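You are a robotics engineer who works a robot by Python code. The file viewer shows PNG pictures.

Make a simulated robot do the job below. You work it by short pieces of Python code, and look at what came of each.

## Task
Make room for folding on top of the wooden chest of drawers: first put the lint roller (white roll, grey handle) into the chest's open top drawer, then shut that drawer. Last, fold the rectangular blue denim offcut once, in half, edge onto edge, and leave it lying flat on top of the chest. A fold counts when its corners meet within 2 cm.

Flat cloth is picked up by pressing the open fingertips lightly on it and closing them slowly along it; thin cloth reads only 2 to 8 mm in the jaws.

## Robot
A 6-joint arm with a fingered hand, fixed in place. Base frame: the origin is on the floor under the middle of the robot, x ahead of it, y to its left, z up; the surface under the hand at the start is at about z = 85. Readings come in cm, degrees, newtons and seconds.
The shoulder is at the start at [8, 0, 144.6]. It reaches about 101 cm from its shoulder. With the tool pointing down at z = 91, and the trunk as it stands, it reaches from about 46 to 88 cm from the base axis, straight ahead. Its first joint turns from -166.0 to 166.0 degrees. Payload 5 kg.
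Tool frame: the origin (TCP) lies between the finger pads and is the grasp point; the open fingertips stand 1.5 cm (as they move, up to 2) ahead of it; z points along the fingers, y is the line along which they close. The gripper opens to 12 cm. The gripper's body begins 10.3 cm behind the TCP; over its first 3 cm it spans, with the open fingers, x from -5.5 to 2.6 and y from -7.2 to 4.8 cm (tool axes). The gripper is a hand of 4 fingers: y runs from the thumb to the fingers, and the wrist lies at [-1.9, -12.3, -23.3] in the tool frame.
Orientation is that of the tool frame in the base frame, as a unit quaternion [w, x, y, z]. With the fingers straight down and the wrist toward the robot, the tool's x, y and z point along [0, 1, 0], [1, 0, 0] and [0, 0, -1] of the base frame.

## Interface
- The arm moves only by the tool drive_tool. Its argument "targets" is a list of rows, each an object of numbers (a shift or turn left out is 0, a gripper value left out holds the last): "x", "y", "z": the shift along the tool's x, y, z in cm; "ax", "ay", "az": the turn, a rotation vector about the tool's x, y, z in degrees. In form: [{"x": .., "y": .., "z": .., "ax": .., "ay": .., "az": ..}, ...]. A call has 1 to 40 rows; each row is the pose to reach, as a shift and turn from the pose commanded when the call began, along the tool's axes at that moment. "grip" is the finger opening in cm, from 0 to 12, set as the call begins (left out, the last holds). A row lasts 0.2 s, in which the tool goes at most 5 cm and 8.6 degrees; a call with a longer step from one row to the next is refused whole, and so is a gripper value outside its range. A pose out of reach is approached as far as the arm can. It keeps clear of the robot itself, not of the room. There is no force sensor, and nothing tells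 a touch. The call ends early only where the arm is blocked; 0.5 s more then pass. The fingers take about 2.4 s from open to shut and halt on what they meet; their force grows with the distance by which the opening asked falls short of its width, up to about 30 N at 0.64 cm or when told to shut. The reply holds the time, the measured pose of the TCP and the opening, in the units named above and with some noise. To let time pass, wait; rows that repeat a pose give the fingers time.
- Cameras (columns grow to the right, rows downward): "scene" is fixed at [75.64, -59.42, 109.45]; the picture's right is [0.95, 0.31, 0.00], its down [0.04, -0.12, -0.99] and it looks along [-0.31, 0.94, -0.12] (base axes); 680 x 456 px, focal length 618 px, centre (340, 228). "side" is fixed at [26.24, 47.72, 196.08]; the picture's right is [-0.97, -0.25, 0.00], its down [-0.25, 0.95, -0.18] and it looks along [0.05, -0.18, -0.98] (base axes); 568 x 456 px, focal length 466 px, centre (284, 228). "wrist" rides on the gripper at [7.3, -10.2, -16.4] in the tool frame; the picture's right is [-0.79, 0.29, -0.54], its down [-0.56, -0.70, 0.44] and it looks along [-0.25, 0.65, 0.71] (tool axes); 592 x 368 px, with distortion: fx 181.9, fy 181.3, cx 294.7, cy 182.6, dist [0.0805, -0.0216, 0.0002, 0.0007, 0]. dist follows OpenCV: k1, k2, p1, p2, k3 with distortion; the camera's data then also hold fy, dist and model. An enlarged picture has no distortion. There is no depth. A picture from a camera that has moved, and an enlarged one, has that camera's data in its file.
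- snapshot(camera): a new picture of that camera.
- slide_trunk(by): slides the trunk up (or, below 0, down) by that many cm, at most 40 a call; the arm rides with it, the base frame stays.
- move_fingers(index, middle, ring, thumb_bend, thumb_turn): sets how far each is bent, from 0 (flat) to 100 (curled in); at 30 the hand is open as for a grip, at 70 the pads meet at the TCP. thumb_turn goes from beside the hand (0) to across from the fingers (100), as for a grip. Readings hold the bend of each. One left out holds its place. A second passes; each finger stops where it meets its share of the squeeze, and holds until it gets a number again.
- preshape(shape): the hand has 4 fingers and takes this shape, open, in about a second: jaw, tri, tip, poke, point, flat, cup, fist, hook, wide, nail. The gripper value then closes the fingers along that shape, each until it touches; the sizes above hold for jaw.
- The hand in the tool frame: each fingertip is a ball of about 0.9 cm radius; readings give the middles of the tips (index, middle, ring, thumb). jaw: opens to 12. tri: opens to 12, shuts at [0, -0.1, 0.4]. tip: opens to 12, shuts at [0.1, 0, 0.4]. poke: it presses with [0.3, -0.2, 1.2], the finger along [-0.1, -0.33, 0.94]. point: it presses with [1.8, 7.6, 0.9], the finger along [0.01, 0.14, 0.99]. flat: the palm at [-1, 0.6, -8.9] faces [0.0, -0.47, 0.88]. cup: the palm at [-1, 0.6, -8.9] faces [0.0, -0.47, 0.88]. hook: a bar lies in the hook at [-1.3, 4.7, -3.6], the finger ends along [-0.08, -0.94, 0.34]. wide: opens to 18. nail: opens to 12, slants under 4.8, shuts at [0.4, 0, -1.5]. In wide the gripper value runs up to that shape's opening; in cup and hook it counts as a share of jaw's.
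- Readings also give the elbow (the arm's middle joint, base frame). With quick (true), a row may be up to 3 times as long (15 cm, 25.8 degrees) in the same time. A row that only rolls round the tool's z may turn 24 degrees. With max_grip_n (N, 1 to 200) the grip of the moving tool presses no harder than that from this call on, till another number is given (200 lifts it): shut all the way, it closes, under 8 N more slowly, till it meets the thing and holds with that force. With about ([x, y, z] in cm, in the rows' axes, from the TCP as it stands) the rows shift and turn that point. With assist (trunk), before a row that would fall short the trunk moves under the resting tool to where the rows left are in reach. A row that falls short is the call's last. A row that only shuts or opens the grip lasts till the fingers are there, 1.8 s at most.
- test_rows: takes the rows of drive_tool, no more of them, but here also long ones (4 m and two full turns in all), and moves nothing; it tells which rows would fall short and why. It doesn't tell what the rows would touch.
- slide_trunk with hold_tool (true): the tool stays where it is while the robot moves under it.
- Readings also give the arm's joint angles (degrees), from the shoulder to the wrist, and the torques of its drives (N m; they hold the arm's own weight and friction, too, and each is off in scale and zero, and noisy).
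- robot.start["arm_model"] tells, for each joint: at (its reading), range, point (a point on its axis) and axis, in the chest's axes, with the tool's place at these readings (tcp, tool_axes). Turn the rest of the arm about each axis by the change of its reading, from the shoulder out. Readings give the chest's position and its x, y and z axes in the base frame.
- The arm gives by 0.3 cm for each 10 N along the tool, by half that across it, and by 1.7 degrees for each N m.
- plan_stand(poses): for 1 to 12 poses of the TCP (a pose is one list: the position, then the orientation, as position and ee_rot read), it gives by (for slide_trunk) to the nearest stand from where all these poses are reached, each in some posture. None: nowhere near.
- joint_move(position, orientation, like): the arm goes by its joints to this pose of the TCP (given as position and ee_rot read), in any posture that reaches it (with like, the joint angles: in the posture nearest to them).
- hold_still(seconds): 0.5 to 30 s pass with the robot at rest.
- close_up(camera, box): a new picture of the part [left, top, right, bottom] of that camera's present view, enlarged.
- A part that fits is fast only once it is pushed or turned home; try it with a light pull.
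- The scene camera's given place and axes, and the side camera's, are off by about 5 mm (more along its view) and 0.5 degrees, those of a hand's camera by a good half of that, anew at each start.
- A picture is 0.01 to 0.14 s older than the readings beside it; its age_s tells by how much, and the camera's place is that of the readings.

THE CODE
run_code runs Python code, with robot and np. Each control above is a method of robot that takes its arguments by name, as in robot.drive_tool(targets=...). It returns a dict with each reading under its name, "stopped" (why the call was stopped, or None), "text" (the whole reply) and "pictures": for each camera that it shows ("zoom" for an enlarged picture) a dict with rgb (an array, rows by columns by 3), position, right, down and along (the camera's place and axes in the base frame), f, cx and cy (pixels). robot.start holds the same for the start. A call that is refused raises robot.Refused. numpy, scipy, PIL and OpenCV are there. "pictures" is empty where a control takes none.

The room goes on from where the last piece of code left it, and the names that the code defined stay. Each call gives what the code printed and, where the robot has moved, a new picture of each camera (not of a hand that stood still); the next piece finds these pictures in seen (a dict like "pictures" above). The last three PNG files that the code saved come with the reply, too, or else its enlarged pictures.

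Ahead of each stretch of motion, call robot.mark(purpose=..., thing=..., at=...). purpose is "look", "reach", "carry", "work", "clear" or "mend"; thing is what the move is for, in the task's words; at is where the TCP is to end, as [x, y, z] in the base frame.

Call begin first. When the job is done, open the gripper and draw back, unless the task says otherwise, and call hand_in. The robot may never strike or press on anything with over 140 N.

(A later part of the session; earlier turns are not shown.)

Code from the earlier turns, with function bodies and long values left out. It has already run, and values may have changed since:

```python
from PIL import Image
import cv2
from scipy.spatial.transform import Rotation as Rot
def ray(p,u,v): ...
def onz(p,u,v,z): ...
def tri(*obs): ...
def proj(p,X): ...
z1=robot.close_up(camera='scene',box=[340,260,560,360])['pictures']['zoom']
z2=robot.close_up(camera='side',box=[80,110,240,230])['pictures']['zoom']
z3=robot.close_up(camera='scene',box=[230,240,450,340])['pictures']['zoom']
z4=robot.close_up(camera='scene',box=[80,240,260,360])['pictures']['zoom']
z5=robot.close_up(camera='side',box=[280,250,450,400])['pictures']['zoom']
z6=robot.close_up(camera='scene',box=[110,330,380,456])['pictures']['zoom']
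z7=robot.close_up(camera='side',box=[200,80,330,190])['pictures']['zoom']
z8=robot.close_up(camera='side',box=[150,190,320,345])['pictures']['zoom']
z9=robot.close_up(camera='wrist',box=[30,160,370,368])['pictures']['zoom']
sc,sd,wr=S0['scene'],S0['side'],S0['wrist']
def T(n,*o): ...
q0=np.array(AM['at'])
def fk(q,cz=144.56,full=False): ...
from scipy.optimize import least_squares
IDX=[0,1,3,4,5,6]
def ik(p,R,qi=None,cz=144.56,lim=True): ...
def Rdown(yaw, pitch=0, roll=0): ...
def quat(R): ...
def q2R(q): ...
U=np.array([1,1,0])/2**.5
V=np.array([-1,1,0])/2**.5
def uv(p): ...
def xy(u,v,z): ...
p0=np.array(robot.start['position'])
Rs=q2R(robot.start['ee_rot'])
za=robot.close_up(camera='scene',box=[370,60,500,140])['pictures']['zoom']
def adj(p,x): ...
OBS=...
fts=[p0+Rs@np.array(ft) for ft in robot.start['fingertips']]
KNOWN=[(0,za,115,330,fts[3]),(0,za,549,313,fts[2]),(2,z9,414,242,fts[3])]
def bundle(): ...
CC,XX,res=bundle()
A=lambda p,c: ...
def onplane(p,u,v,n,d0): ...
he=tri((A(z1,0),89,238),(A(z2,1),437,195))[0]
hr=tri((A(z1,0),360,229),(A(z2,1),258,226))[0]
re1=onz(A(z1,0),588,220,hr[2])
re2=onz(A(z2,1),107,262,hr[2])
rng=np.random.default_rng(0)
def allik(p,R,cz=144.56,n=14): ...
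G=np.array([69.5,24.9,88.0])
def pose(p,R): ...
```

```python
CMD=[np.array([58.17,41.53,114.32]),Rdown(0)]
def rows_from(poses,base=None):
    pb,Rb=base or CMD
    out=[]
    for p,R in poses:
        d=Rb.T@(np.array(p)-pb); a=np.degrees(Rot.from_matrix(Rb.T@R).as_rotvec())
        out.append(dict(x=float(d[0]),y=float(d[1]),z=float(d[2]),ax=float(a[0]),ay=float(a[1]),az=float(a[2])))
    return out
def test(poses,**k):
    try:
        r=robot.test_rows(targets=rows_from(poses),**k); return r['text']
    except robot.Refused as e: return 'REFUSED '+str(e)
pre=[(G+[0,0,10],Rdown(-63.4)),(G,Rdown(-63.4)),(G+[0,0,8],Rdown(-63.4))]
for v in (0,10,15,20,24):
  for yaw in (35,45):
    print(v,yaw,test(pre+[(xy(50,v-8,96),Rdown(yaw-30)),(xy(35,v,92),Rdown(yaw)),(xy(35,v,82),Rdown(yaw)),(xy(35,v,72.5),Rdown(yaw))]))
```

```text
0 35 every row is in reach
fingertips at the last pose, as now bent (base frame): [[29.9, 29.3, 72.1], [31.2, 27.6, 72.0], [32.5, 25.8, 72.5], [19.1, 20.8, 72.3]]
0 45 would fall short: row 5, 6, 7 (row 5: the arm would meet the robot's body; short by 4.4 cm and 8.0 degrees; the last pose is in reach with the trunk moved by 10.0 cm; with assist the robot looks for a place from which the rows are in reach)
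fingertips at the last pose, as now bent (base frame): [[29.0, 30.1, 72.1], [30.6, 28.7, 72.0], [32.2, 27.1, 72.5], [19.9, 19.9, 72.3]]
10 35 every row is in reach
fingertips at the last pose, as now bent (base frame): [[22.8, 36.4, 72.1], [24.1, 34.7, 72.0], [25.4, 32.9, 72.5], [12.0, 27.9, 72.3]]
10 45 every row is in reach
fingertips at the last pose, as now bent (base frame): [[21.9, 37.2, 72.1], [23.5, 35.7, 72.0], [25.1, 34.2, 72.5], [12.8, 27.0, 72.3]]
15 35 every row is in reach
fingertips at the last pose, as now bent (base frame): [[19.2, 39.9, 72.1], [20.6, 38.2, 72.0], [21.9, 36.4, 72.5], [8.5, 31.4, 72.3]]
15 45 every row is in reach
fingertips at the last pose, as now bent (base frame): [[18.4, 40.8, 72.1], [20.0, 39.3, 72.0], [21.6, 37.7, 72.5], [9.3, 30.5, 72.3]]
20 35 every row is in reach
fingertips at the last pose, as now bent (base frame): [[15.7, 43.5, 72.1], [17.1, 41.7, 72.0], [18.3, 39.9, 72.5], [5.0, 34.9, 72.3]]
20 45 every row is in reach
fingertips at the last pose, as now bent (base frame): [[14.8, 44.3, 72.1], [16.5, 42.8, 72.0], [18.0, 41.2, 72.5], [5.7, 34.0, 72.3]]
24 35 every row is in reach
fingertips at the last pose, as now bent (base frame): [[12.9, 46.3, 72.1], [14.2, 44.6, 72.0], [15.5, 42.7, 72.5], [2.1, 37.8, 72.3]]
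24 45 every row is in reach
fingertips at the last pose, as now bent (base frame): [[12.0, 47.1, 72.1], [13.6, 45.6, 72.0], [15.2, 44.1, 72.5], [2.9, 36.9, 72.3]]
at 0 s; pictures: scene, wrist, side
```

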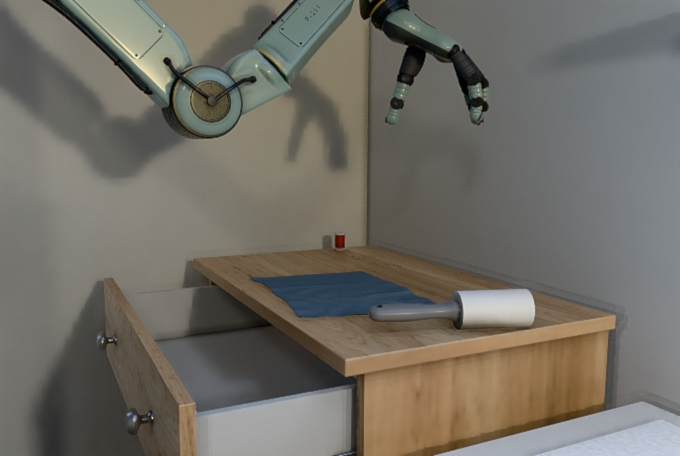

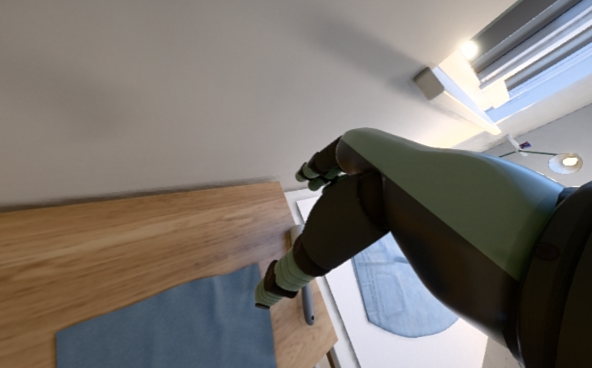

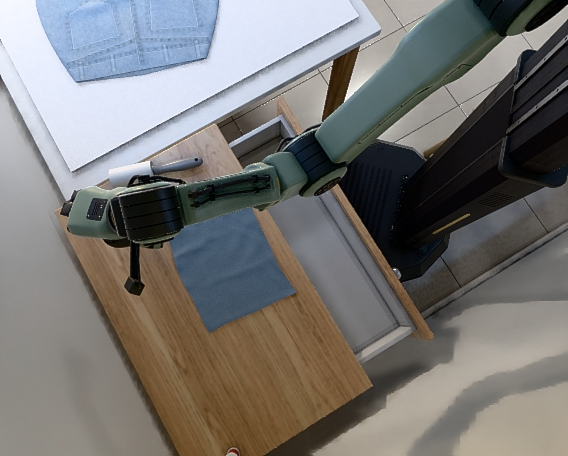

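```python
def lean(R,a,direction=U):
    # lean fingers toward 'direction' by a degrees
    ax=np.cross([0,0,-1.],direction); ax/=np.linalg.norm(ax)
    return Rot.from_rotvec(ax*np.radians(a)).as_matrix()@R
def test2(poses):
    t=test(poses); return t.split('\n')[0][:150]
out=(xy(35,15,90),Rdown(45))
qo,_=ik(*out,np.array([-90,-15,0,130,-25,-90,40.]))
print(qo)
for yaw in (-45,-20,0,20,45,90,135):
  for a in (20,35):
    for v in (-16,-8,3,12):
        R=lean(Rdown(yaw),a)
        seq=[(xy(21,v,87),R),(xy(21.5,v,78.5),R),(xy(32,v,78.5),R),(xy(42.8,v,78.5),R)]
        q=qo; qs=[];ok=True
        for p,R_ in seq:
            q,e=ik(p,R_,q); qs.append(q); ok&=e<0.1
        if ok:
            t=test2([(xy(50,7,96),Rdown(20)),out]+seq)
            print(yaw,a,v,qs[1][IDX],qs[3][IDX],t[:95])
        else: print(yaw,a,v,'no ik')
```

```text
[-92.7 -16.3   0.  127.8 -26.5 -85.2  43.6]
-45 20 -16 [-62.9 -43.8 118.4 -43.  -74.2 126.7] [-49.1 -14.5 103.5 -39.7 -76.  106.3] would fall short: row 5, 6 (row 5: the arm would meet the robot's body; short by 8.3 cm and 0.0
-45 20 -8 [-103.7  -36.5  116.3  -34.2 -103.5  154.4] [-65.  -12.2 101.6 -41.3 -86.6 118.2] every row is in reach
-45 20 3 no ik
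-45 20 12 no ik
-45 35 -16 no ik
-45 35 -8 no ik
-45 35 3 no ik
-45 35 12 no ik
-20 20 -16 [-44.4 -49.2 115.9 -53.2 -42.4 103.8] [-45.  -20.7 105.2 -41.7 -55.   86.8] would fall short: row 3, 4, 5, 6 (row 3: the arm would meet the robot's body; short by 0.4 cm a
-20 20 -8 no ik
-20 20 3 no ik
-20 20 12 no ik
-20 35 -16 [-45.3 -50.9 106.7 -85.  -33.4 143.9] [-45.  -25.1 100.2 -59.5 -39.2 112.5] would fall short: row 3, 4, 5, 6 (row 3: joint 5 at its end (1 is at the shoulder); short by 7.
-20 35 -8 no ik
-20 35 3 no ik
-20 35 12 no ik
0 20 -16 [-107.4  -54.1  113.5  -55.1  -75.5  135.2] [-36.3 -24.1 105.5 -33.1 -35.8  60.3] would fall short: row 3, 4, 5, 6 (row 3: the arm can't take that pose from this posture; short 
0 20 -8 no ik
0 20 3 no ik
0 20 12 no ik
0 35 -16 no ik
0 35 -8 no ik
0 35 3 no ik
0 35 12 no ik
20 20 -16 no ik
20 20 -8 no ik
20 20 3 no ik
20 20 12 no ik
20 35 -16 no ik
20 35 -8 no ik
20 35 3 no ik
20 35 12 no ik
45 20 -16 no ik
45 20 -8 [-94.4 -55.9 111.6 -77.4 -40.7 105.9] [-31.4 -26.2 105.5  27.3 -25.5 -32.5] would fall short: row 3, 4, 5, 6 (row 3: the arm can't take that pose from this posture; short 
45 20 3 no ik
45 20 12 [-148.1  -28.9  106.9  -55.   -94.2  107.3] [-86.7 -18.8 100.8 -51.  -45.9  66.6] would fall short: row 3, 4, 5 (row 3: the arm would meet the robot's body; short by 5.1 cm and 
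45 35 -16 no ik
45 35 -8 no ik
45 35 3 no ik
45 35 12 [-160.8  -24.2   94.1  -63.2 -106.4  118.2] [-93.9 -19.8  91.4 -82.4 -46.3  98.6] would fall short: row 3, 4, 5 (row 3: the arm would meet the robot's body; short by 7.1 cm and 
90 20 -16 no ik
90 20 -8 no ik
90 20 3 no ik
90 20 12 [-127.5  -41.   114.4  -54.6  -48.6   61.3] [-63.8 -19.5 104.1  19.3 -34.2 -42.1] would fall short: row 3, 4 (row 3: the arm would meet the robot's body; short by 3.5 cm and 12.
90 35 -16 no ik
90 35 -8 no ik
90 35 3 [-66.7 -51.3 106.2 -27.7  12.1  -1.7] [ -40.5  -25.3  100.  -111.5   31.6   73.8] would fall short: row 3, 4, 5, 6 (row 3: joint 1 at its end (1 is at the shoulder); short by 3.
90 35 12 [-159.8  -37.3  105.1  -68.3  -78.5   83. ] [-68.1 -23.3  98.8  23.7 -10.6 -51.6] would fall short: row 3, 4, 5 (row 3: the arm would meet the robot's body; short by 4.7 cm and 
135 20 -16 no ik
135 20 -8 no ik
135 20 3 [ -24.6  -38.8  119.4   42.   -80.3 -124.5] [ -38.3   -9.5  101.4   39.7  -79.9 -106.4] would fall short: row 3, 4, 5, 6 (row 3: the arm would meet the robot's body; short by 5.7 cm a
135 20 12 [-74.  -37.8 119.1  30.8 -50.3 -81.1] [-54.8  -9.1 101.1  35.6 -69.8 -92.9] every row is in reach
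135 35 -16 no ik
135 35 -8 no ik
135 35 3 [  -3.4  -44.4  116.6   49.7  -81.6 -155.6] [ -36.9  -16.8  103.6   46.2  -66.1 -121.8] would fall short: row 3, 4, 5, 6 (row 3: the arm would meet the robot's body; short by 4.0 cm a
135 35 12 [-97.9 -42.7 116.3  -0.2 -24.4 -49. ] [ -57.   -16.4  103.3   38.4  -52.6 -104.5] every row is in reach
at 0 s; pictures: scene, wrist, side
```

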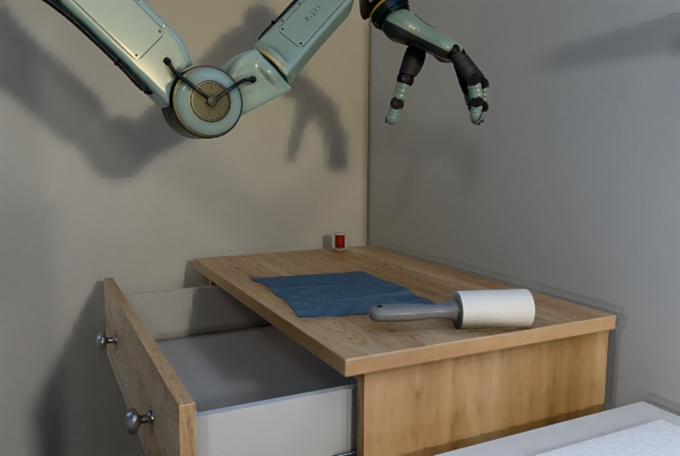

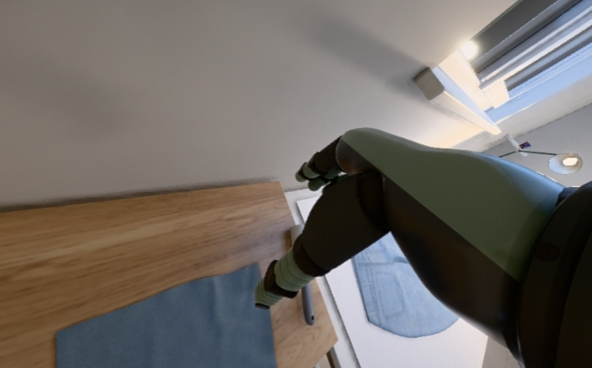

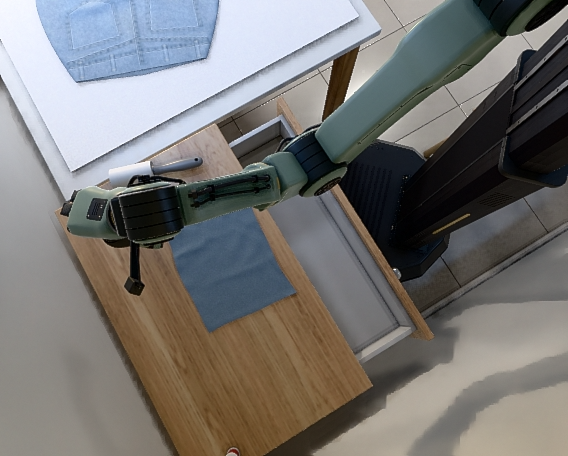

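```python
from scipy.interpolate import PchipInterpolator, CubicSpline
from scipy.spatial.transform import RotationSpline, Slerp
np.set_printoptions(precision=2,suppress=True,linewidth=160)
def path(wps,vmax=3.6,wmax=7.5,start=None,ease_in=True,ease_out=True,ramp=3):
    """smooth rows through waypoints [(p,R),...] from the commanded pose"""
    W=[tuple(start or CMD)]+[(np.array(p,float),R) for p,R in wps]
    Ps=np.array([w[0] for w in W]); Rs_=Rot.from_matrix(np.array([w[1] for w in W]))
    d=[max(np.linalg.norm(Ps[i+1]-Ps[i])/vmax,np.degrees((Rs_[i].inv()*Rs_[i+1]).magnitude())/wmax,1e-3) for i in range(len(W)-1)]
    t=np.r_[0,np.cumsum(d)]
    # positions in chest axes so that pchip keeps straight legs straight
    B=np.array([U,V,[0,0,1.]])
    fp=PchipInterpolator(t,Ps@B.T) if len(W)>2 else (lambda s: np.array([np.interp(s,t,(Ps@B.T)[:,k]) for k in range(3)]).T)
    fr=Slerp(t,Rs_)
    s=np.linspace(0,t[-1],600); pp=fp(s)@B; rr=fr(s)
    ds=np.maximum(np.linalg.norm(np.diff(pp,axis=0),axis=1)/vmax,np.degrees((rr[:-1].inv()*rr[1:]).magnitude())/wmax)
    L=np.r_[0,np.cumsum(ds)]
    n=1
    while True:
        w=np.ones(n)
        for i in range(n):
            if ease_in: w[i]=min(w[i],(i+1)/(ramp+0.5))
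            if ease_out: w[i]=min(w[i],(n-i)/(ramp+0.5))
        if w.sum()>=L[-1]: break
        n+=1
    si=np.interp(np.cumsum(w)/w.sum()*L[-1],L,s); si[-1]=t[-1]
    return list(zip(fp(si)@B,fr(si).as_matrix()))
LOG=[]
def show(r):
    print('stopped',r.get('stopped'),'t',r['clock'],'pos',r['position'],'uv',uv(np.array(r['position'])),'w',r['width'])
    print(' err',np.array(r['position'])-CMD[0],'rot',np.degrees(Rot.from_matrix(q2R(r['ee_rot'])@CMD[1].T).as_rotvec()))
    print(' q',r['joint angles'],'tq',r['joint torques']); print(' tips',r['fingertips'],'bend',r['bend'],'chest z',r['chest position'][2])
def go(poses,**k):
    global last
    r=robot.drive_tool(targets=rows_from(poses),**k)
    CMD[0],CMD[1]=np.array(poses[-1][0]),np.array(poses[-1][1])
    last=r; LOG.append(r); show(r)
    if r.get('stopped') or 'short' in r['text']: print(r['text'])
    return r
def chk(poses,q=None,cz=144.56):
    q=np.array(last['joint angles']) if q is None else q
    for i,(p,R) in enumerate(poses):
        q,e=ik(p,R,q,cz); print(i,uv(p),q[IDX].round(0),'elbow',fk(q,cz,True)[2][3].round(0),'ERR %.1f'%e if e>0.05 else '')
last=robot.start
ax=np.array([74.57,27.61,0])-np.array([54.32,17.46,0]); ax/=np.linalg.norm(ax)
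root=np.array([65.25,22.85,87.8])
GH=root-3.3*ax; GH[2]=88.0
yawg=np.degrees(np.arctan2(ax[1],ax[0]))-90; print(GH,yawg)
Rg=Rdown(yawg)
ps=path([(GH+[-0.5,3,15],Rdown(yawg+10)),(GH+[0,0,7],Rg)])
chk(ps); print(test(ps))
robot.mark(purpose='reach',thing='lint roller',at=[float(a) for a in GH])
r=go(ps,grip=6.5)
```

```text
[62.3  21.37 88.  ] -63.37838834819195
0 [ 70.04 -12.5  114.23] [ -46.   39.   98.  -28. -108.   32.] elbow [ 28.  20. 115.] 
1 [ 69.14 -13.91 113.95] [ -45.   38.   99.  -30. -109.   34.] elbow [ 28.  20. 115.] 
2 [ 67.85 -15.93 113.29] [ -44.   37.   99.  -32. -110.   37.] elbow [ 28.  19. 115.] 
3 [ 66.46 -18.11 112.18] [ -43.   36.   99.  -34. -111.   41.] elbow [ 28.  18. 114.] 
4 [ 65.17 -20.11 110.77] [ -41.   35.   99.  -37. -112.   46.] elbow [ 28.  17. 113.] 
5 [ 63.98 -21.93 109.11] [ -40.   34.   98.  -38. -113.   51.] elbow [ 28.  17. 113.] 
6 [ 62.89 -23.58 107.26] [ -39.   33.   96.  -40. -113.   57.] elbow [ 28.  16. 112.] 
7 [ 61.9  -25.05 105.27] [ -38.   32.   93.  -41. -114.   63.] elbow [ 28.  15. 112.] 
8 [ 61.01 -26.35 103.2 ] [ -36.   32.   90.  -41. -114.   69.] elbow [ 28.  15. 112.] 
9 [ 60.15 -27.58 100.36] [ -35.   31.   87.  -41. -113.   75.] elbow [ 28.  14. 112.] 
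10 [ 59.62 -28.33  97.71] [ -34.   30.   83.  -40. -111.   79.] elbow [ 27.  13. 111.] 
11 [ 59.31 -28.75  95.91] [ -34.   29.   81.  -40. -110.   82.] elbow [ 27.  13. 111.] 
12 [ 59.16 -28.94  95.  ] [ -34.   29.   80.  -39. -109.   84.] elbow [ 27.  13. 111.] 
every row is in reach
fingertips at the last pose, as now bent (base frame): [[66.1, 15.7, 94.6], [64.1, 14.6, 94.5], [62.2, 13.6, 95.0], [59.2, 27.6, 94.8]]
stopped None t 3.0 pos [62.25, 21.36, 95.07] uv [ 59.12 -28.91  95.07] w 6.56
 err [-0.05 -0.01  0.07] rot [-0.03  0.11  0.09]
 q [-33.8, 29.1, 0.0, 80.0, -39.3, -109.4, 83.5] tq [-0.08, 21.31, -0.01, 4.0, -1.16, 0.43, -0.17]
 tips [[0.73, 4.1, 0.47], [-1.41, 4.27, 0.58], [-3.53, 4.16, -0.03], [0.07, -4.32, 0.27]] bend [48.0, 48.0, 48.0, 48.0, 100.0] chest z 144.56
at 3 s; pictures: scene, wrist, side
```

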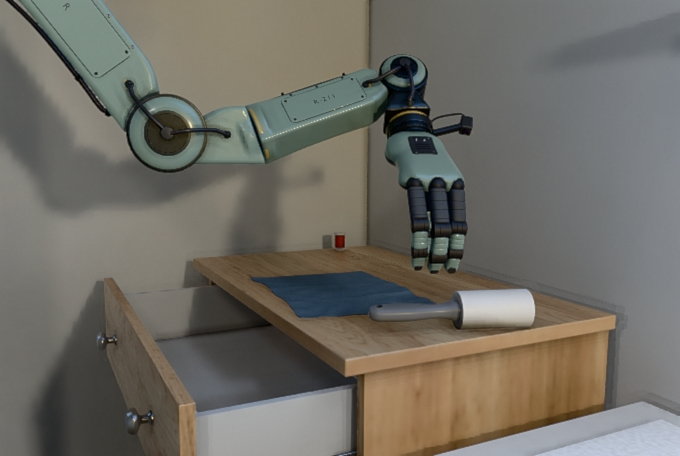

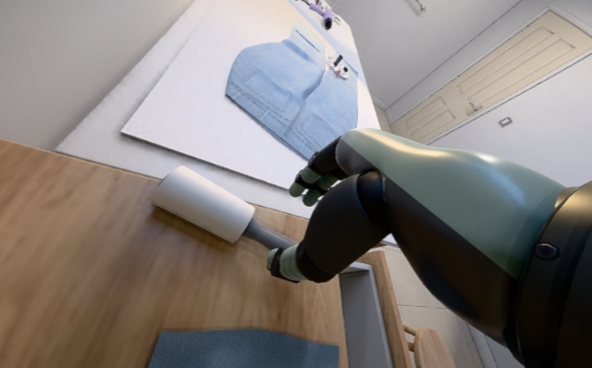

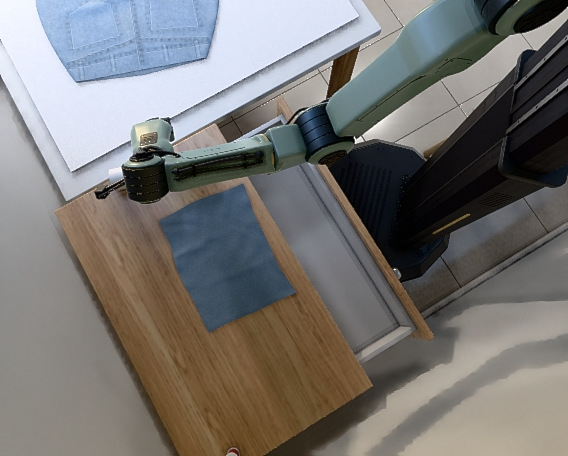

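```python
def tipsW(r):
    p=np.array(r['position']);R=q2R(r['ee_rot']); return [p+R@np.array(f) for f in r['fingertips']]
def overlay(z,c,pts,name,rad=0.9,lines=()):
    im=np.ascontiguousarray(z['rgb']).copy(); za_=A(z,c)
    for X in pts:
        cc=proj(za_,X); rr=rad*za_['f']/((X-za_['position'])@za_['along'])
        cv2.circle(im,tuple(int(round(a)) for a in cc),max(2,int(rr)),(255,0,0),1)
    for a,b in lines:
        cv2.line(im,tuple(int(round(x)) for x in proj(za_,a)),tuple(int(round(x)) for x in proj(za_,b)),(0,255,0),1)
    Image.fromarray(im).save(name)
zb=robot.close_up(camera='scene',box=[360,220,540,340])['pictures']['zoom']
zw=robot.close_up(camera='wrist',box=[130,130,390,300])['pictures']['zoom']
zs1=robot.close_up(camera='side',box=[140,170,320,340])['pictures']['zoom']
ln=[(np.array([54.32,17.46,87.75]),np.array([74.57,27.61,87.8]))]
overlay(zb,0,tipsW(last),'a.png',lines=ln); overlay(zw,2,tipsW(last),'b.png',lines=ln); Image.fromarray(zs1['rgb']).save('c.png')
r1=last; W1=seen['wrist']
```

```text
at 3 s; pictures: a.png, b.png, c.png
```

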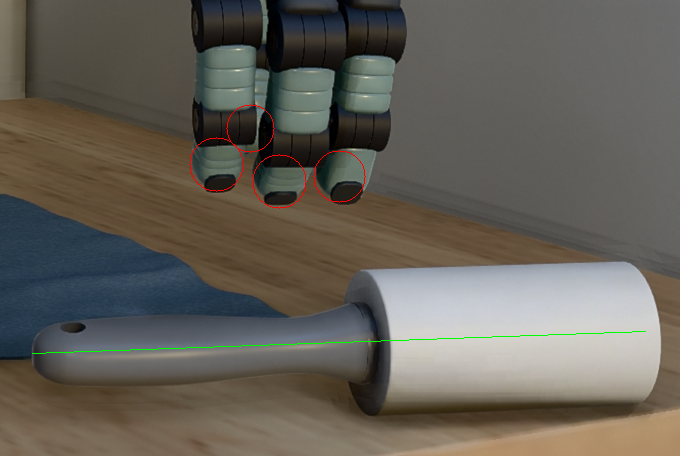

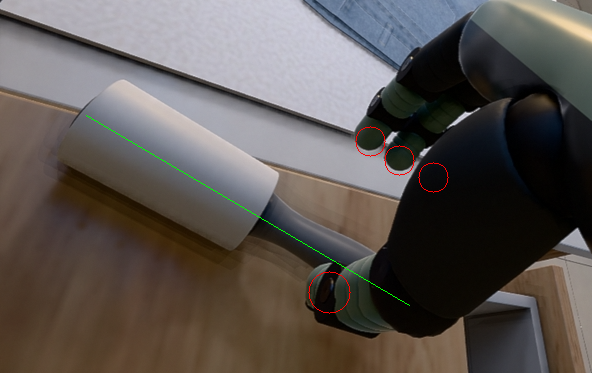

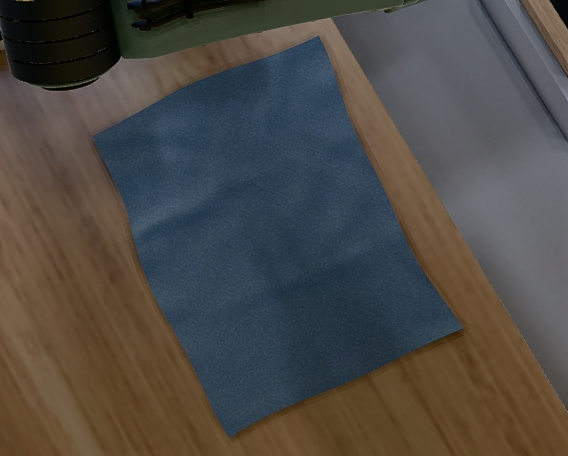

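```python
ps=path([(GH,Rg)],vmax=2.5)
r=go(ps,grip=5.5)
r=go([(GH,Rg)],grip=0,max_grip_n=20)
zb=robot.close_up(camera='scene',box=[360,240,540,360])['pictures']['zoom']
zw=robot.close_up(camera='wrist',box=[130,130,390,300])['pictures']['zoom']
```

```text
stopped None t 4.6 pos [62.31, 21.42, 88.09] uv [ 59.21 -28.91  88.09] w 5.39
 err [0.01 0.05 0.09] rot [-0.05  0.22  0.09]
 q [-33.9, 27.8, 0.0, 70.2, -37.4, -100.8, 90.6] tq [-0.11, 20.85, -0.09, 4.28, -1.25, 0.25, -0.18]
 tips [[0.78, 3.63, 0.57], [-1.43, 3.58, 0.48], [-3.46, 3.68, 0.0], [-0.07, -3.81, 0.24]] bend [52.0, 52.0, 52.0, 51.0, 100.0] chest z 144.56
stopped None t 6.5 pos [62.2, 21.36, 88.05] uv [ 59.09 -28.88  88.05] w 1.52
 err [-0.1  -0.01  0.05] rot [-0.14  0.09  0.31]
 q [-33.9, 27.8, 0.0, 70.3, -37.5, -100.8, 90.6] tq [-0.21, 20.84, 0.0, 4.09, -1.17, 0.22, -0.17]
 tips [[0.8, 1.28, 0.64], [-1.4, 1.5, 0.53], [-3.63, 1.56, 0.13], [0.15, -2.4, 0.35]] bend [66.0, 66.0, 66.0, 62.0, 100.0] chest z 144.56
at 7 s; pictures: scene, wrist, side, 061_zoom.png, 062_zoom.png
```

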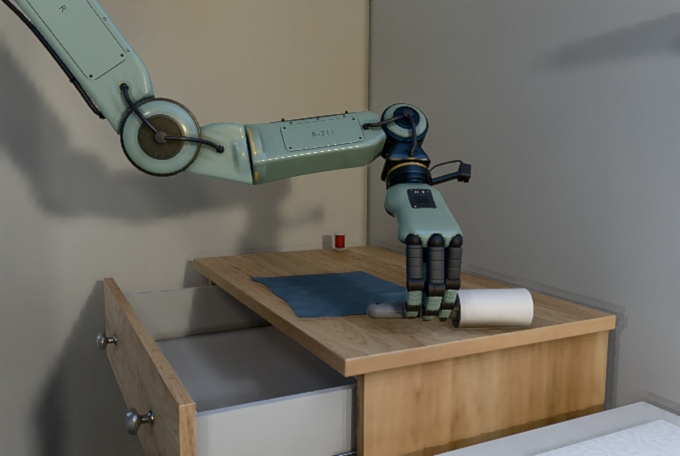

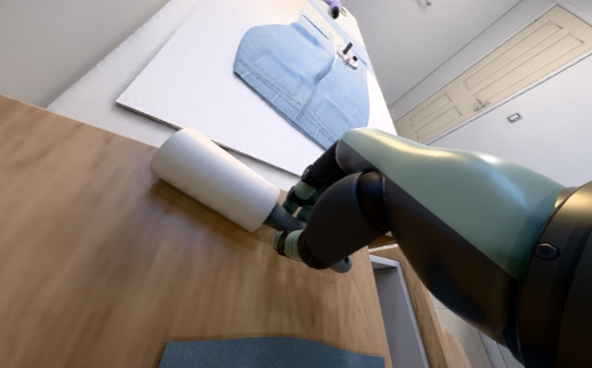

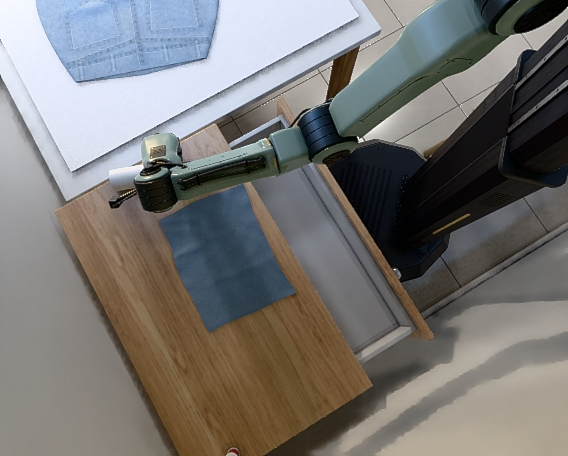

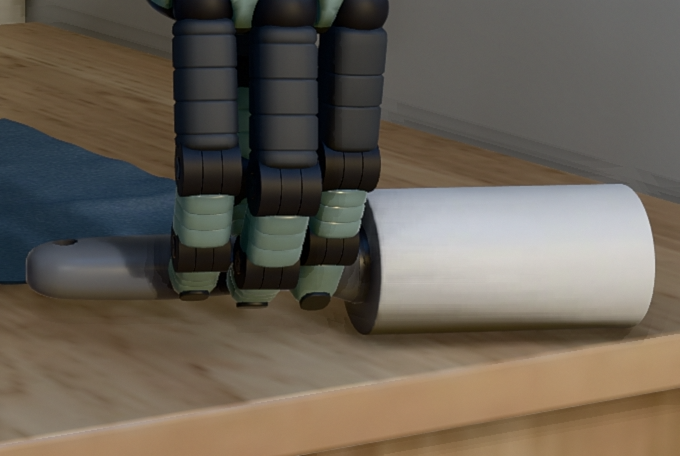

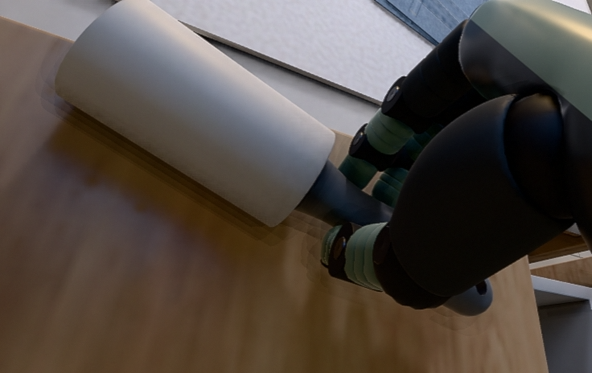

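```python
PL=xy(35.3,13,72.7)
robot.mark(purpose='carry',thing='lint roller',at=[float(a) for a in PL])
L1=(GH+[-0.7,0.3,5.5],Rg)
carry=path([(xy(50,-12,94.5),Rdown(-20)),(xy(39,8,94),Rdown(32)),(xy(35.3,13,89),Rdown(45))],start=L1,vmax=3.4,wmax=7)
chk([L1]+carry); print(test([L1]+carry))
r=go(path([L1],vmax=2.5))
```

```text
0 [ 58.88 -28.23  93.5 ] [ -34.   28.   79.  -39. -108.   86.] elbow [ 27.  13. 110.] 
1 [ 58.49 -27.51  93.57] [ -35.   27.   81.  -39. -108.   84.] elbow [ 26.  13. 110.] 
2 [ 57.7  -26.07  93.72] [ -36.   24.   86.  -39. -108.   81.] elbow [ 24.  12. 109.] 
3 [ 56.51 -23.89  93.92] [ -38.   20.   92.  -39. -108.   76.] elbow [ 22.  11. 108.] 
4 [ 55.12 -21.35  94.12] [ -41.   16.   99.  -39. -107.   71.] elbow [ 19.  10. 107.] 
5 [ 53.72 -18.8   94.29] [ -44.   13.  104.  -38. -106.   67.] elbow [ 17.   9. 106.] 
6 [ 52.32 -16.23  94.42] [ -46.    9.  109.  -38. -105.   63.] elbow [ 15.   7. 105.] 
7 [ 50.91 -13.65  94.49] [ -49.    5.  114.  -37. -104.   59.] elbow [ 13.   6. 104.] 
8 [ 49.49 -11.06  94.5 ] [ -52.    2.  118.  -35. -103.   56.] elbow [ 11.   4. 104.] 
9 [48.07 -8.39 94.49] [ -56.   -1.  121.  -34. -101.   54.] elbow [ 10.   3. 104.] 
10 [46.65 -5.67 94.46] [ -59.   -4.  124.  -33. -100.   51.] elbow [  9.   1. 104.] 
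11 [45.22 -2.92 94.42] [-63.  -6. 127. -32. -99.  49.] elbow [  8.  -0. 104.] 
12 [43.78 -0.2  94.36] [-67.  -8. 129. -31. -97.  47.] elbow [  7.  -2. 104.] 
13 [42.33  2.45 94.28] [-71. -10. 131. -30. -96.  45.] elbow [  7.  -3. 104.] 
14 [40.87  5.   94.17] [-75. -12. 132. -28. -94.  43.] elbow [  7.  -5. 104.] 
15 [39.38  7.41 94.04] [-79. -14. 133. -27. -92.  41.] elbow [  7.  -6. 104.] 
16 [37.73  9.83 93.04] [-83. -15. 132. -26. -90.  40.] elbow [  7.  -7. 104.] 
17 [36.49 11.49 91.09] [-86. -17. 130. -25. -86.  41.] elbow [  7.  -8. 105.] 
18 [35.71 12.49 89.69] [-88. -18. 129. -25. -83.  41.] elbow [  8.  -9. 105.] 
19 [35.3 13.  89. ] [-89. -18. 128. -25. -82.  41.] elbow [  8.  -9. 105.] 
every row is in reach
fingertips at the last pose, as now bent (base frame): [[16.1, 35.7, 88.4], [17.8, 34.2, 88.5], [19.4, 32.8, 88.9], [14.0, 32.5, 88.6]]
stopped None t 8.0 pos [61.61, 21.71, 93.41] uv [ 58.92 -28.21  93.41] w 1.36
 err [ 0.01  0.04 -0.09] rot [-0.19  0.31  0.2 ]
 q [-34.5, 28.1, 0.0, 78.9, -38.9, -108.3, 85.3] tq [0.0, 22.51, 0.01, 4.23, -1.45, 0.32, -0.18]
 tips [[0.8, 1.28, 0.64], [-1.39, 1.36, 0.35], [-3.63, 1.5, 0.0], [0.06, -2.39, 0.41]] bend [66.0, 67.0, 67.0, 62.0, 100.0] chest z 144.56
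at 8 s; pictures: scene, wrist, side
```

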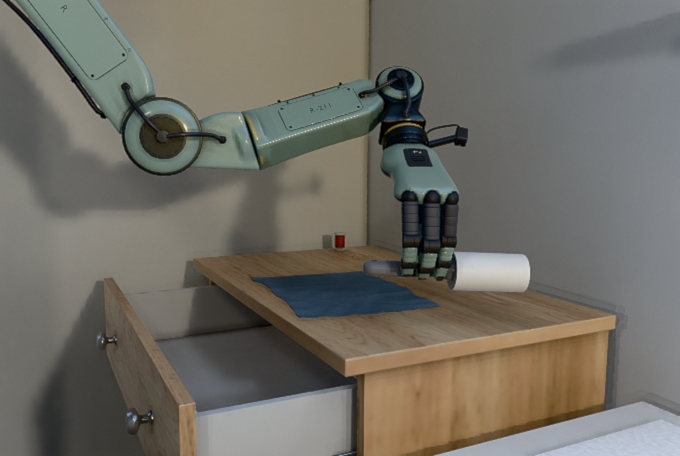

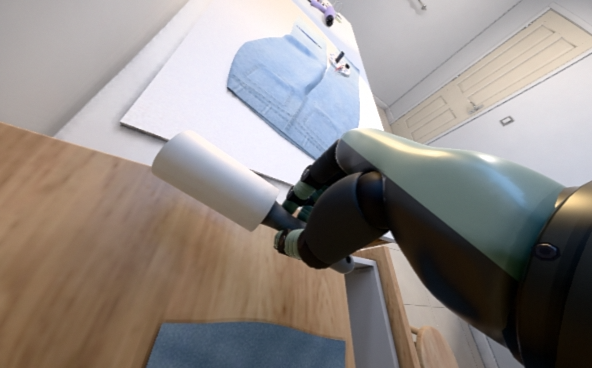

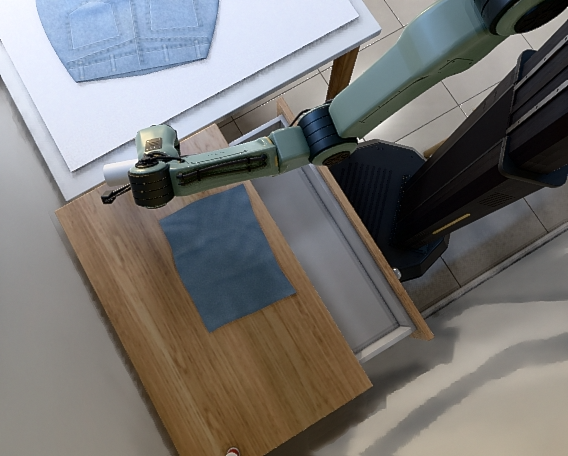

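```python
zb=robot.close_up(camera='scene',box=[350,210,540,330])['pictures']['zoom']
zcl=robot.close_up(camera='scene',box=[240,240,450,340])['pictures']['zoom']
d=np.array(last['position'])-GH
ln=[(np.array([54.32,17.46,87.75])+d,np.array([74.57,27.61,87.8])+d)]
overlay(zb,0,tipsW(last),'a.png',lines=ln)
Image.fromarray(zcl['rgb']).save('b.png')
```

```text
at 8 s; pictures: a.png, b.png
```

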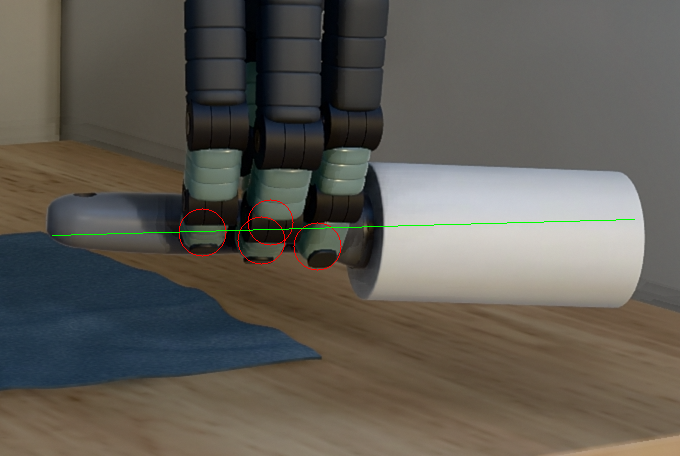

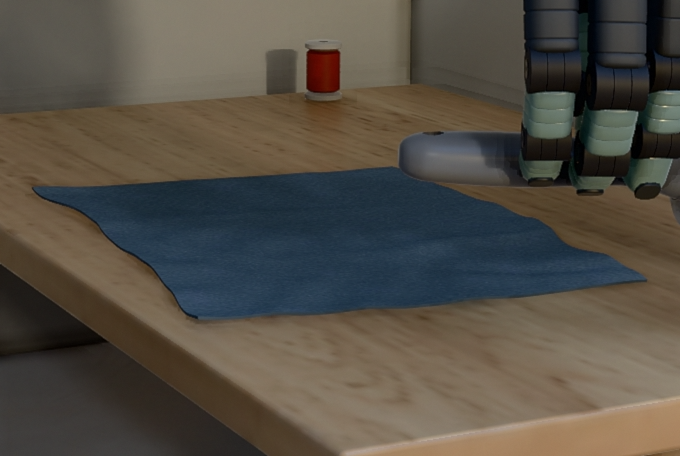

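```python
r=go(carry)
zb=robot.close_up(camera='scene',box=[90,190,330,400])['pictures']['zoom']
zs=robot.close_up(camera='side',box=[250,190,440,380])['pictures']['zoom']
```

```text
stopped None t 12.2 pos [15.85, 34.07, 89.04] uv [35.3  12.88 89.04] w 1.26
 err [ 0.08 -0.08  0.04] rot [-0.04 -0.11 -0.18]
 q [-89.1, -18.5, 0.0, 127.8, -25.2, -81.9, 41.7] tq [0.34, 3.01, -0.11, 5.8, -0.73, 1.46, -0.15]
 tips [[0.67, 1.33, 0.63], [-1.42, 1.38, 0.39], [-3.53, 1.64, -0.06], [-0.04, -2.39, 0.51]] bend [66.0, 67.0, 66.0, 62.0, 100.0] chest z 144.56
at 12 s; pictures: scene, wrist, side, 070_zoom.png, 071_zoom.png
```

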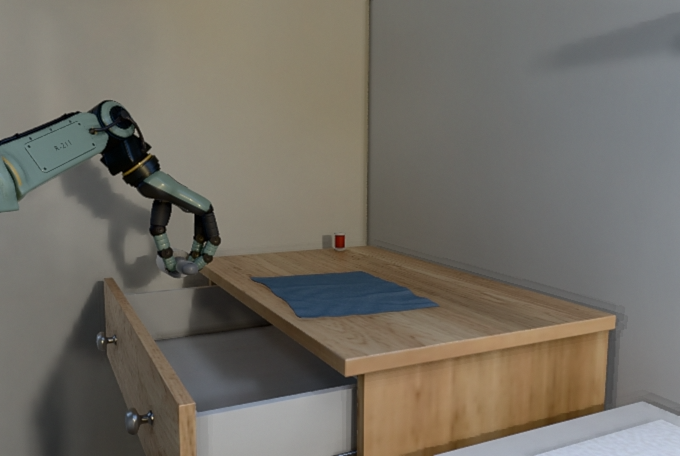

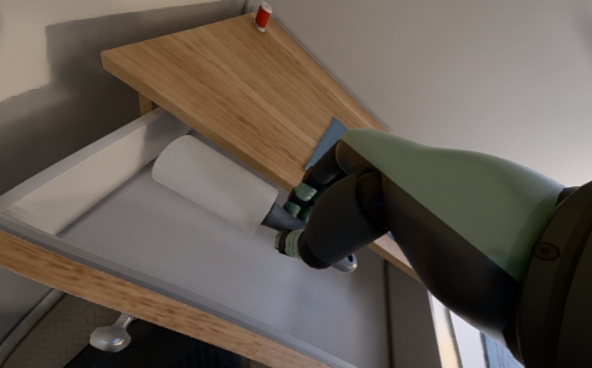

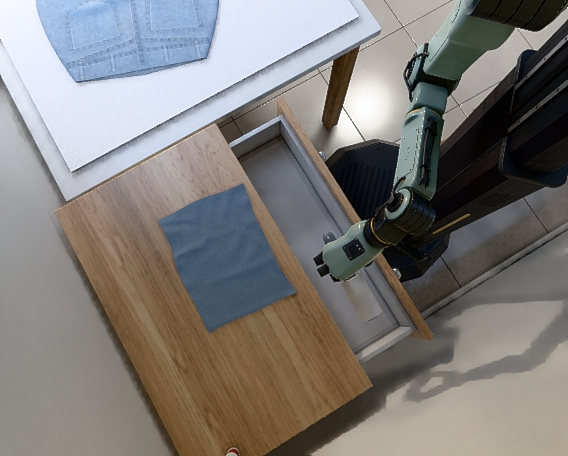

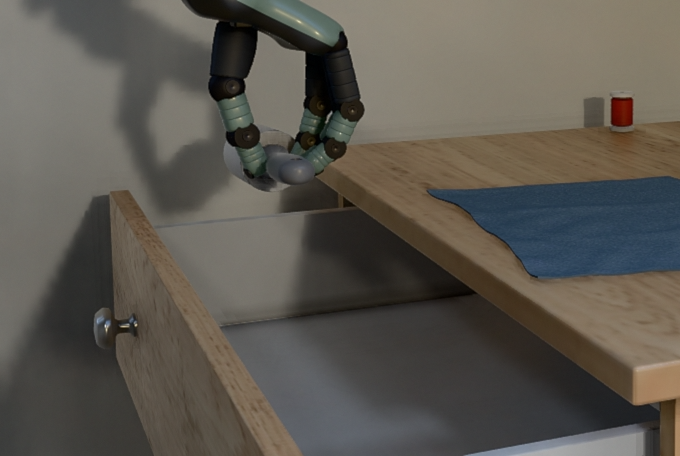

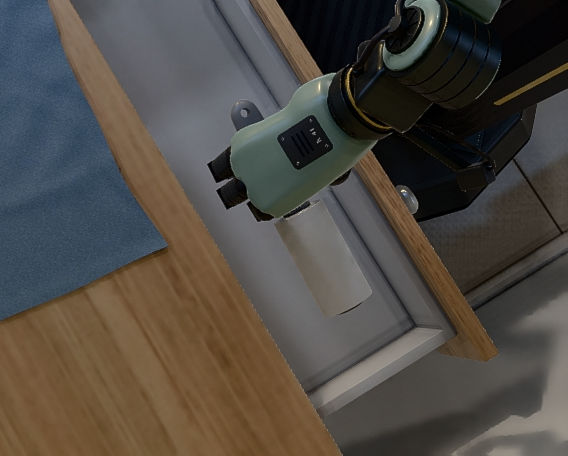

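```python
zw2=robot.close_up(camera='wrist',box=[0,90,260,300])['pictures']['zoom']
zw3=robot.close_up(camera='wrist',box=[130,110,390,290])['pictures']['zoom']
W2=seen['wrist']; r2=last
def overlay_uv(z,c,segs,name):
    overlay(z,c,[],name,lines=[(xy(*a),xy(*b)) for a,b in segs])
overlay_uv(zw2,2,[((27.5,34,69.6),(50,34,69.6)),((27.5,34,69.6),(27.5,15,69.6)),((27.5,34,69.6),(27.5,34,79.8)),((27.5,34,79.8),(45,34,79.8)),((43.2,39.7,85.05),(43.2,15,85.05))],'a.png')
Image.fromarray(zw3['rgb']).save('b.png')
```

```text
at 12 s; pictures: a.png, b.png
```

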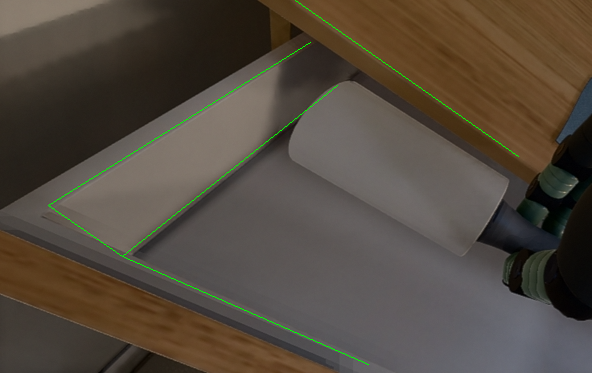

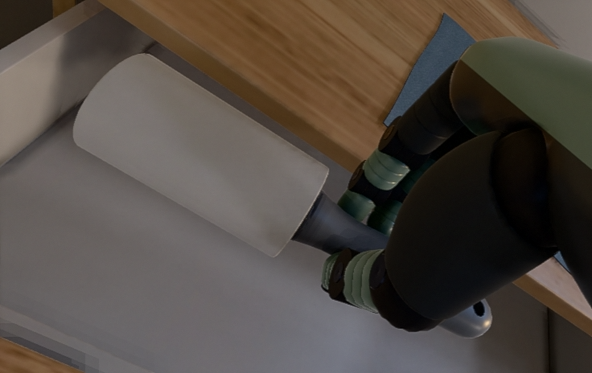

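```python
Rp=Rdown(45,roll=3.5)
ps=path([(xy(35.4,13,80),Rp),(xy(35.4,13,72.6),Rp)],vmax=2.6,ramp=4)
print(test(ps))
r=go(ps)
zw3=robot.close_up(camera='wrist',box=[130,110,390,290])['pictures']['zoom']
zb=robot.close_up(camera='scene',box=[120,270,300,410])['pictures']['zoom']
```

```text
every row is in reach
fingertips at the last pose, as now bent (base frame): [[16.3, 35.6, 72.1], [17.8, 34.3, 72.0], [19.4, 32.9, 72.4], [14.2, 32.6, 72.2]]
stopped None t 14.5 pos [15.76, 34.16, 72.55] uv [35.3  13.01 72.55] w 1.26
 err [-0.08 -0.06 -0.05] rot [-0.13 -0.09 -0.18]
 q [-86.5, -19.2, 0.0, 100.2, -27.2, -53.2, 53.9] tq [-0.4, 2.56, -0.12, 5.38, -0.71, 1.27, -0.1]
 tips [[0.67, 1.33, 0.63], [-1.42, 1.38, 0.39], [-3.53, 1.64, -0.06], [-0.04, -2.39, 0.51]] bend [66.0, 67.0, 66.0, 62.0, 100.0] chest z 144.56
at 15 s; pictures: scene, wrist, side, 077_zoom.png, 078_zoom.png
```

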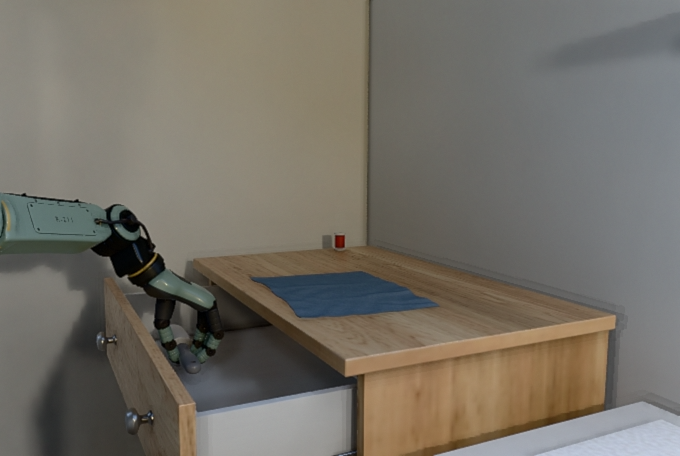

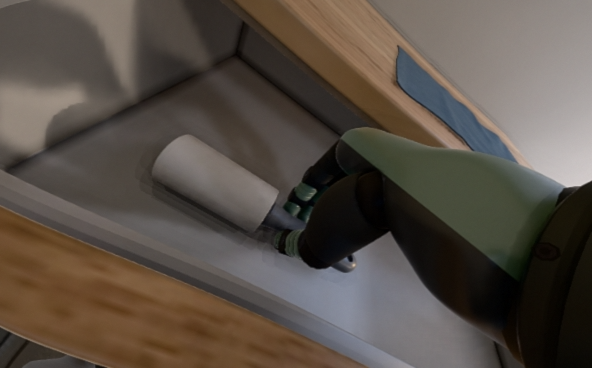

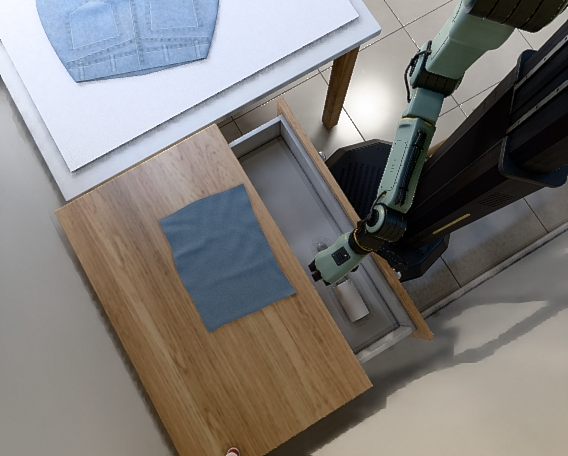

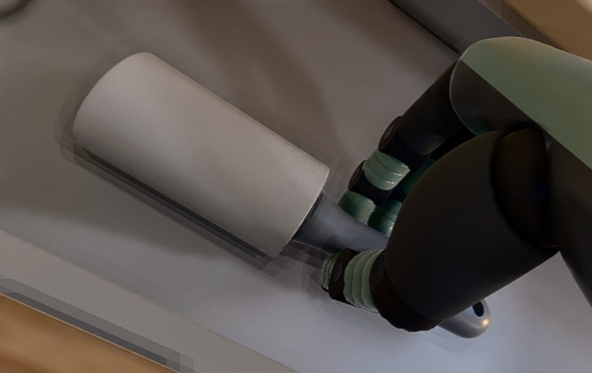

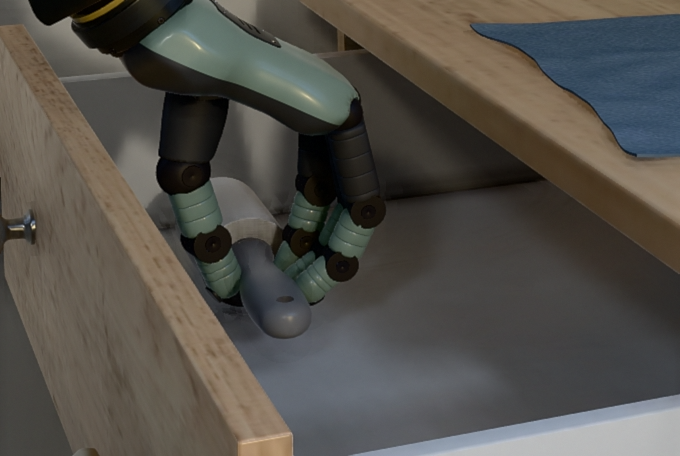

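```python
zw4=robot.close_up(camera='wrist',box=[0,20,290,200])['pictures']['zoom']
overlay_uv(zw4,2,[((27.5,34,69.6),(66,34,69.6)),((27.5,34,68.6),(66,34,68.6))],'a.png')
Image.fromarray(zw4['rgb']).resize((1184,int(zw4['rgb'].shape[0]*2))).save('b.png')
Image.fromarray(zw2['rgb']).resize((1184,int(zw2['rgb'].shape[0]*2))).save('c.png')
```

```text
at 15 s; pictures: a.png, b.png, c.png
```

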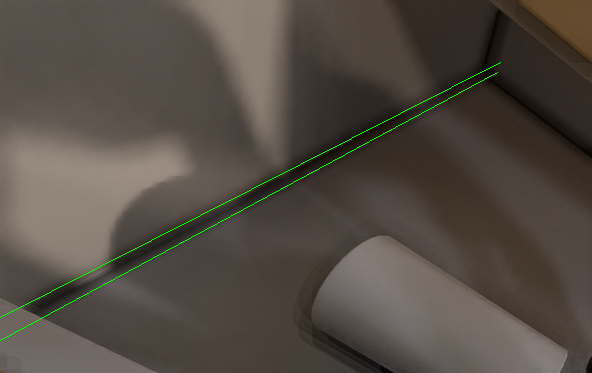

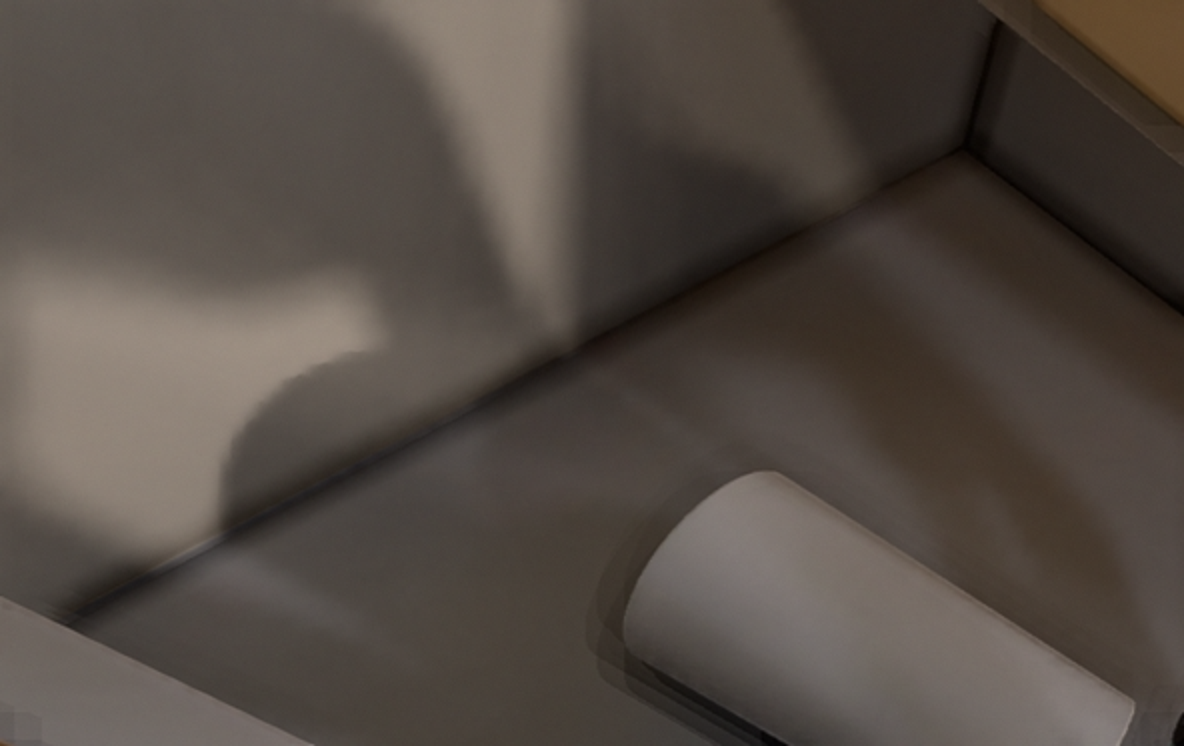

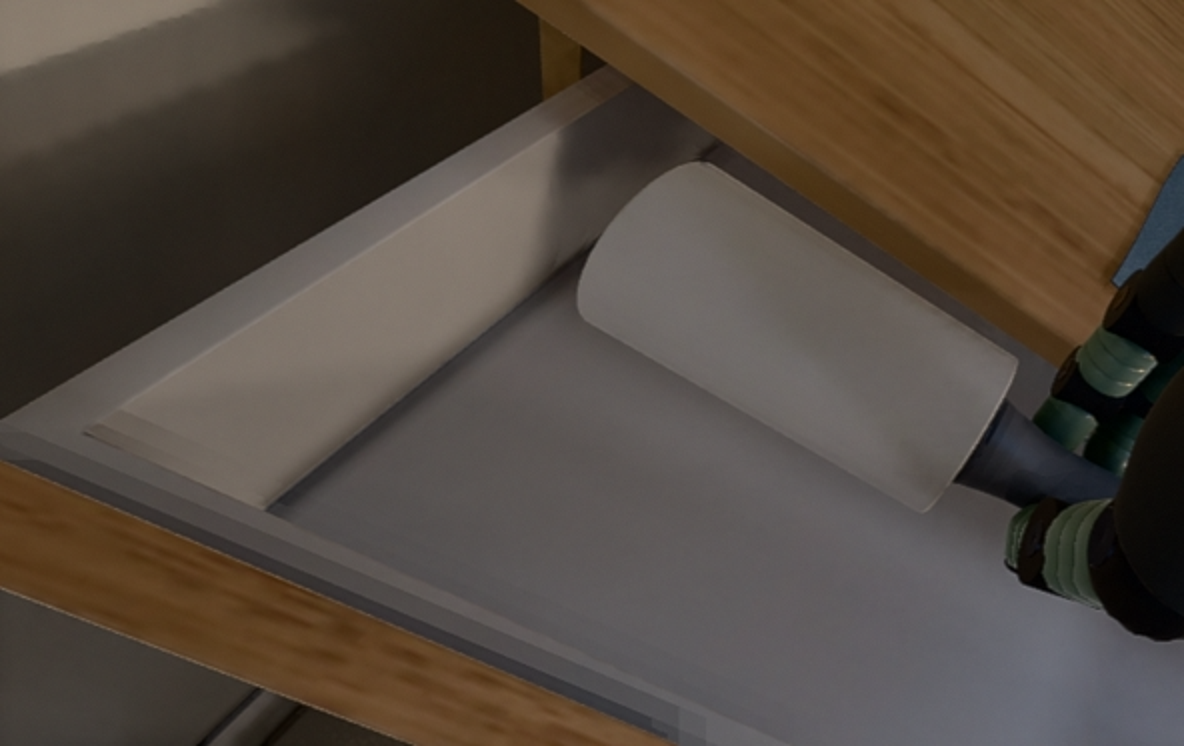

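```python
obs=[(A(zw4,2),85/2,612/2),(A(zw4,2),570/2,353/2),(A(zw4,2),960/2,150/2),(A(zw2,2),270/2,507/2),(A(zw2,2),560/2,268/2),(A(z4,0),285,380),(A(z4,0),680,330),(A(z5,1),389,231),(A(z5,1),255,316)]
M=[];b=[]
for p,u,v in obs:
    o,d=ray(p,u,v); o2=uv(o)[1:]; d2=uv(d)[1:]; n=np.array([-d2[1],d2[0]]); n/=np.linalg.norm(n); M.append(n); b.append(n@o2)
M=np.array(M);b=np.array(b); x=np.linalg.lstsq(M,b,rcond=None)[0]; print(x,M@x-b)
print('back corner',uv(onz(A(zw4,2),965/2,148/2,x[1])))
```

```text
[33.92 69.29] [ 0.04 -0.04 -0.03  0.19  0.06 -0.06  0.02 -0.03 -0.17]
back corner [62.59 33.93 69.29]
at 15 s; pictures: none, as the robot has not moved
```

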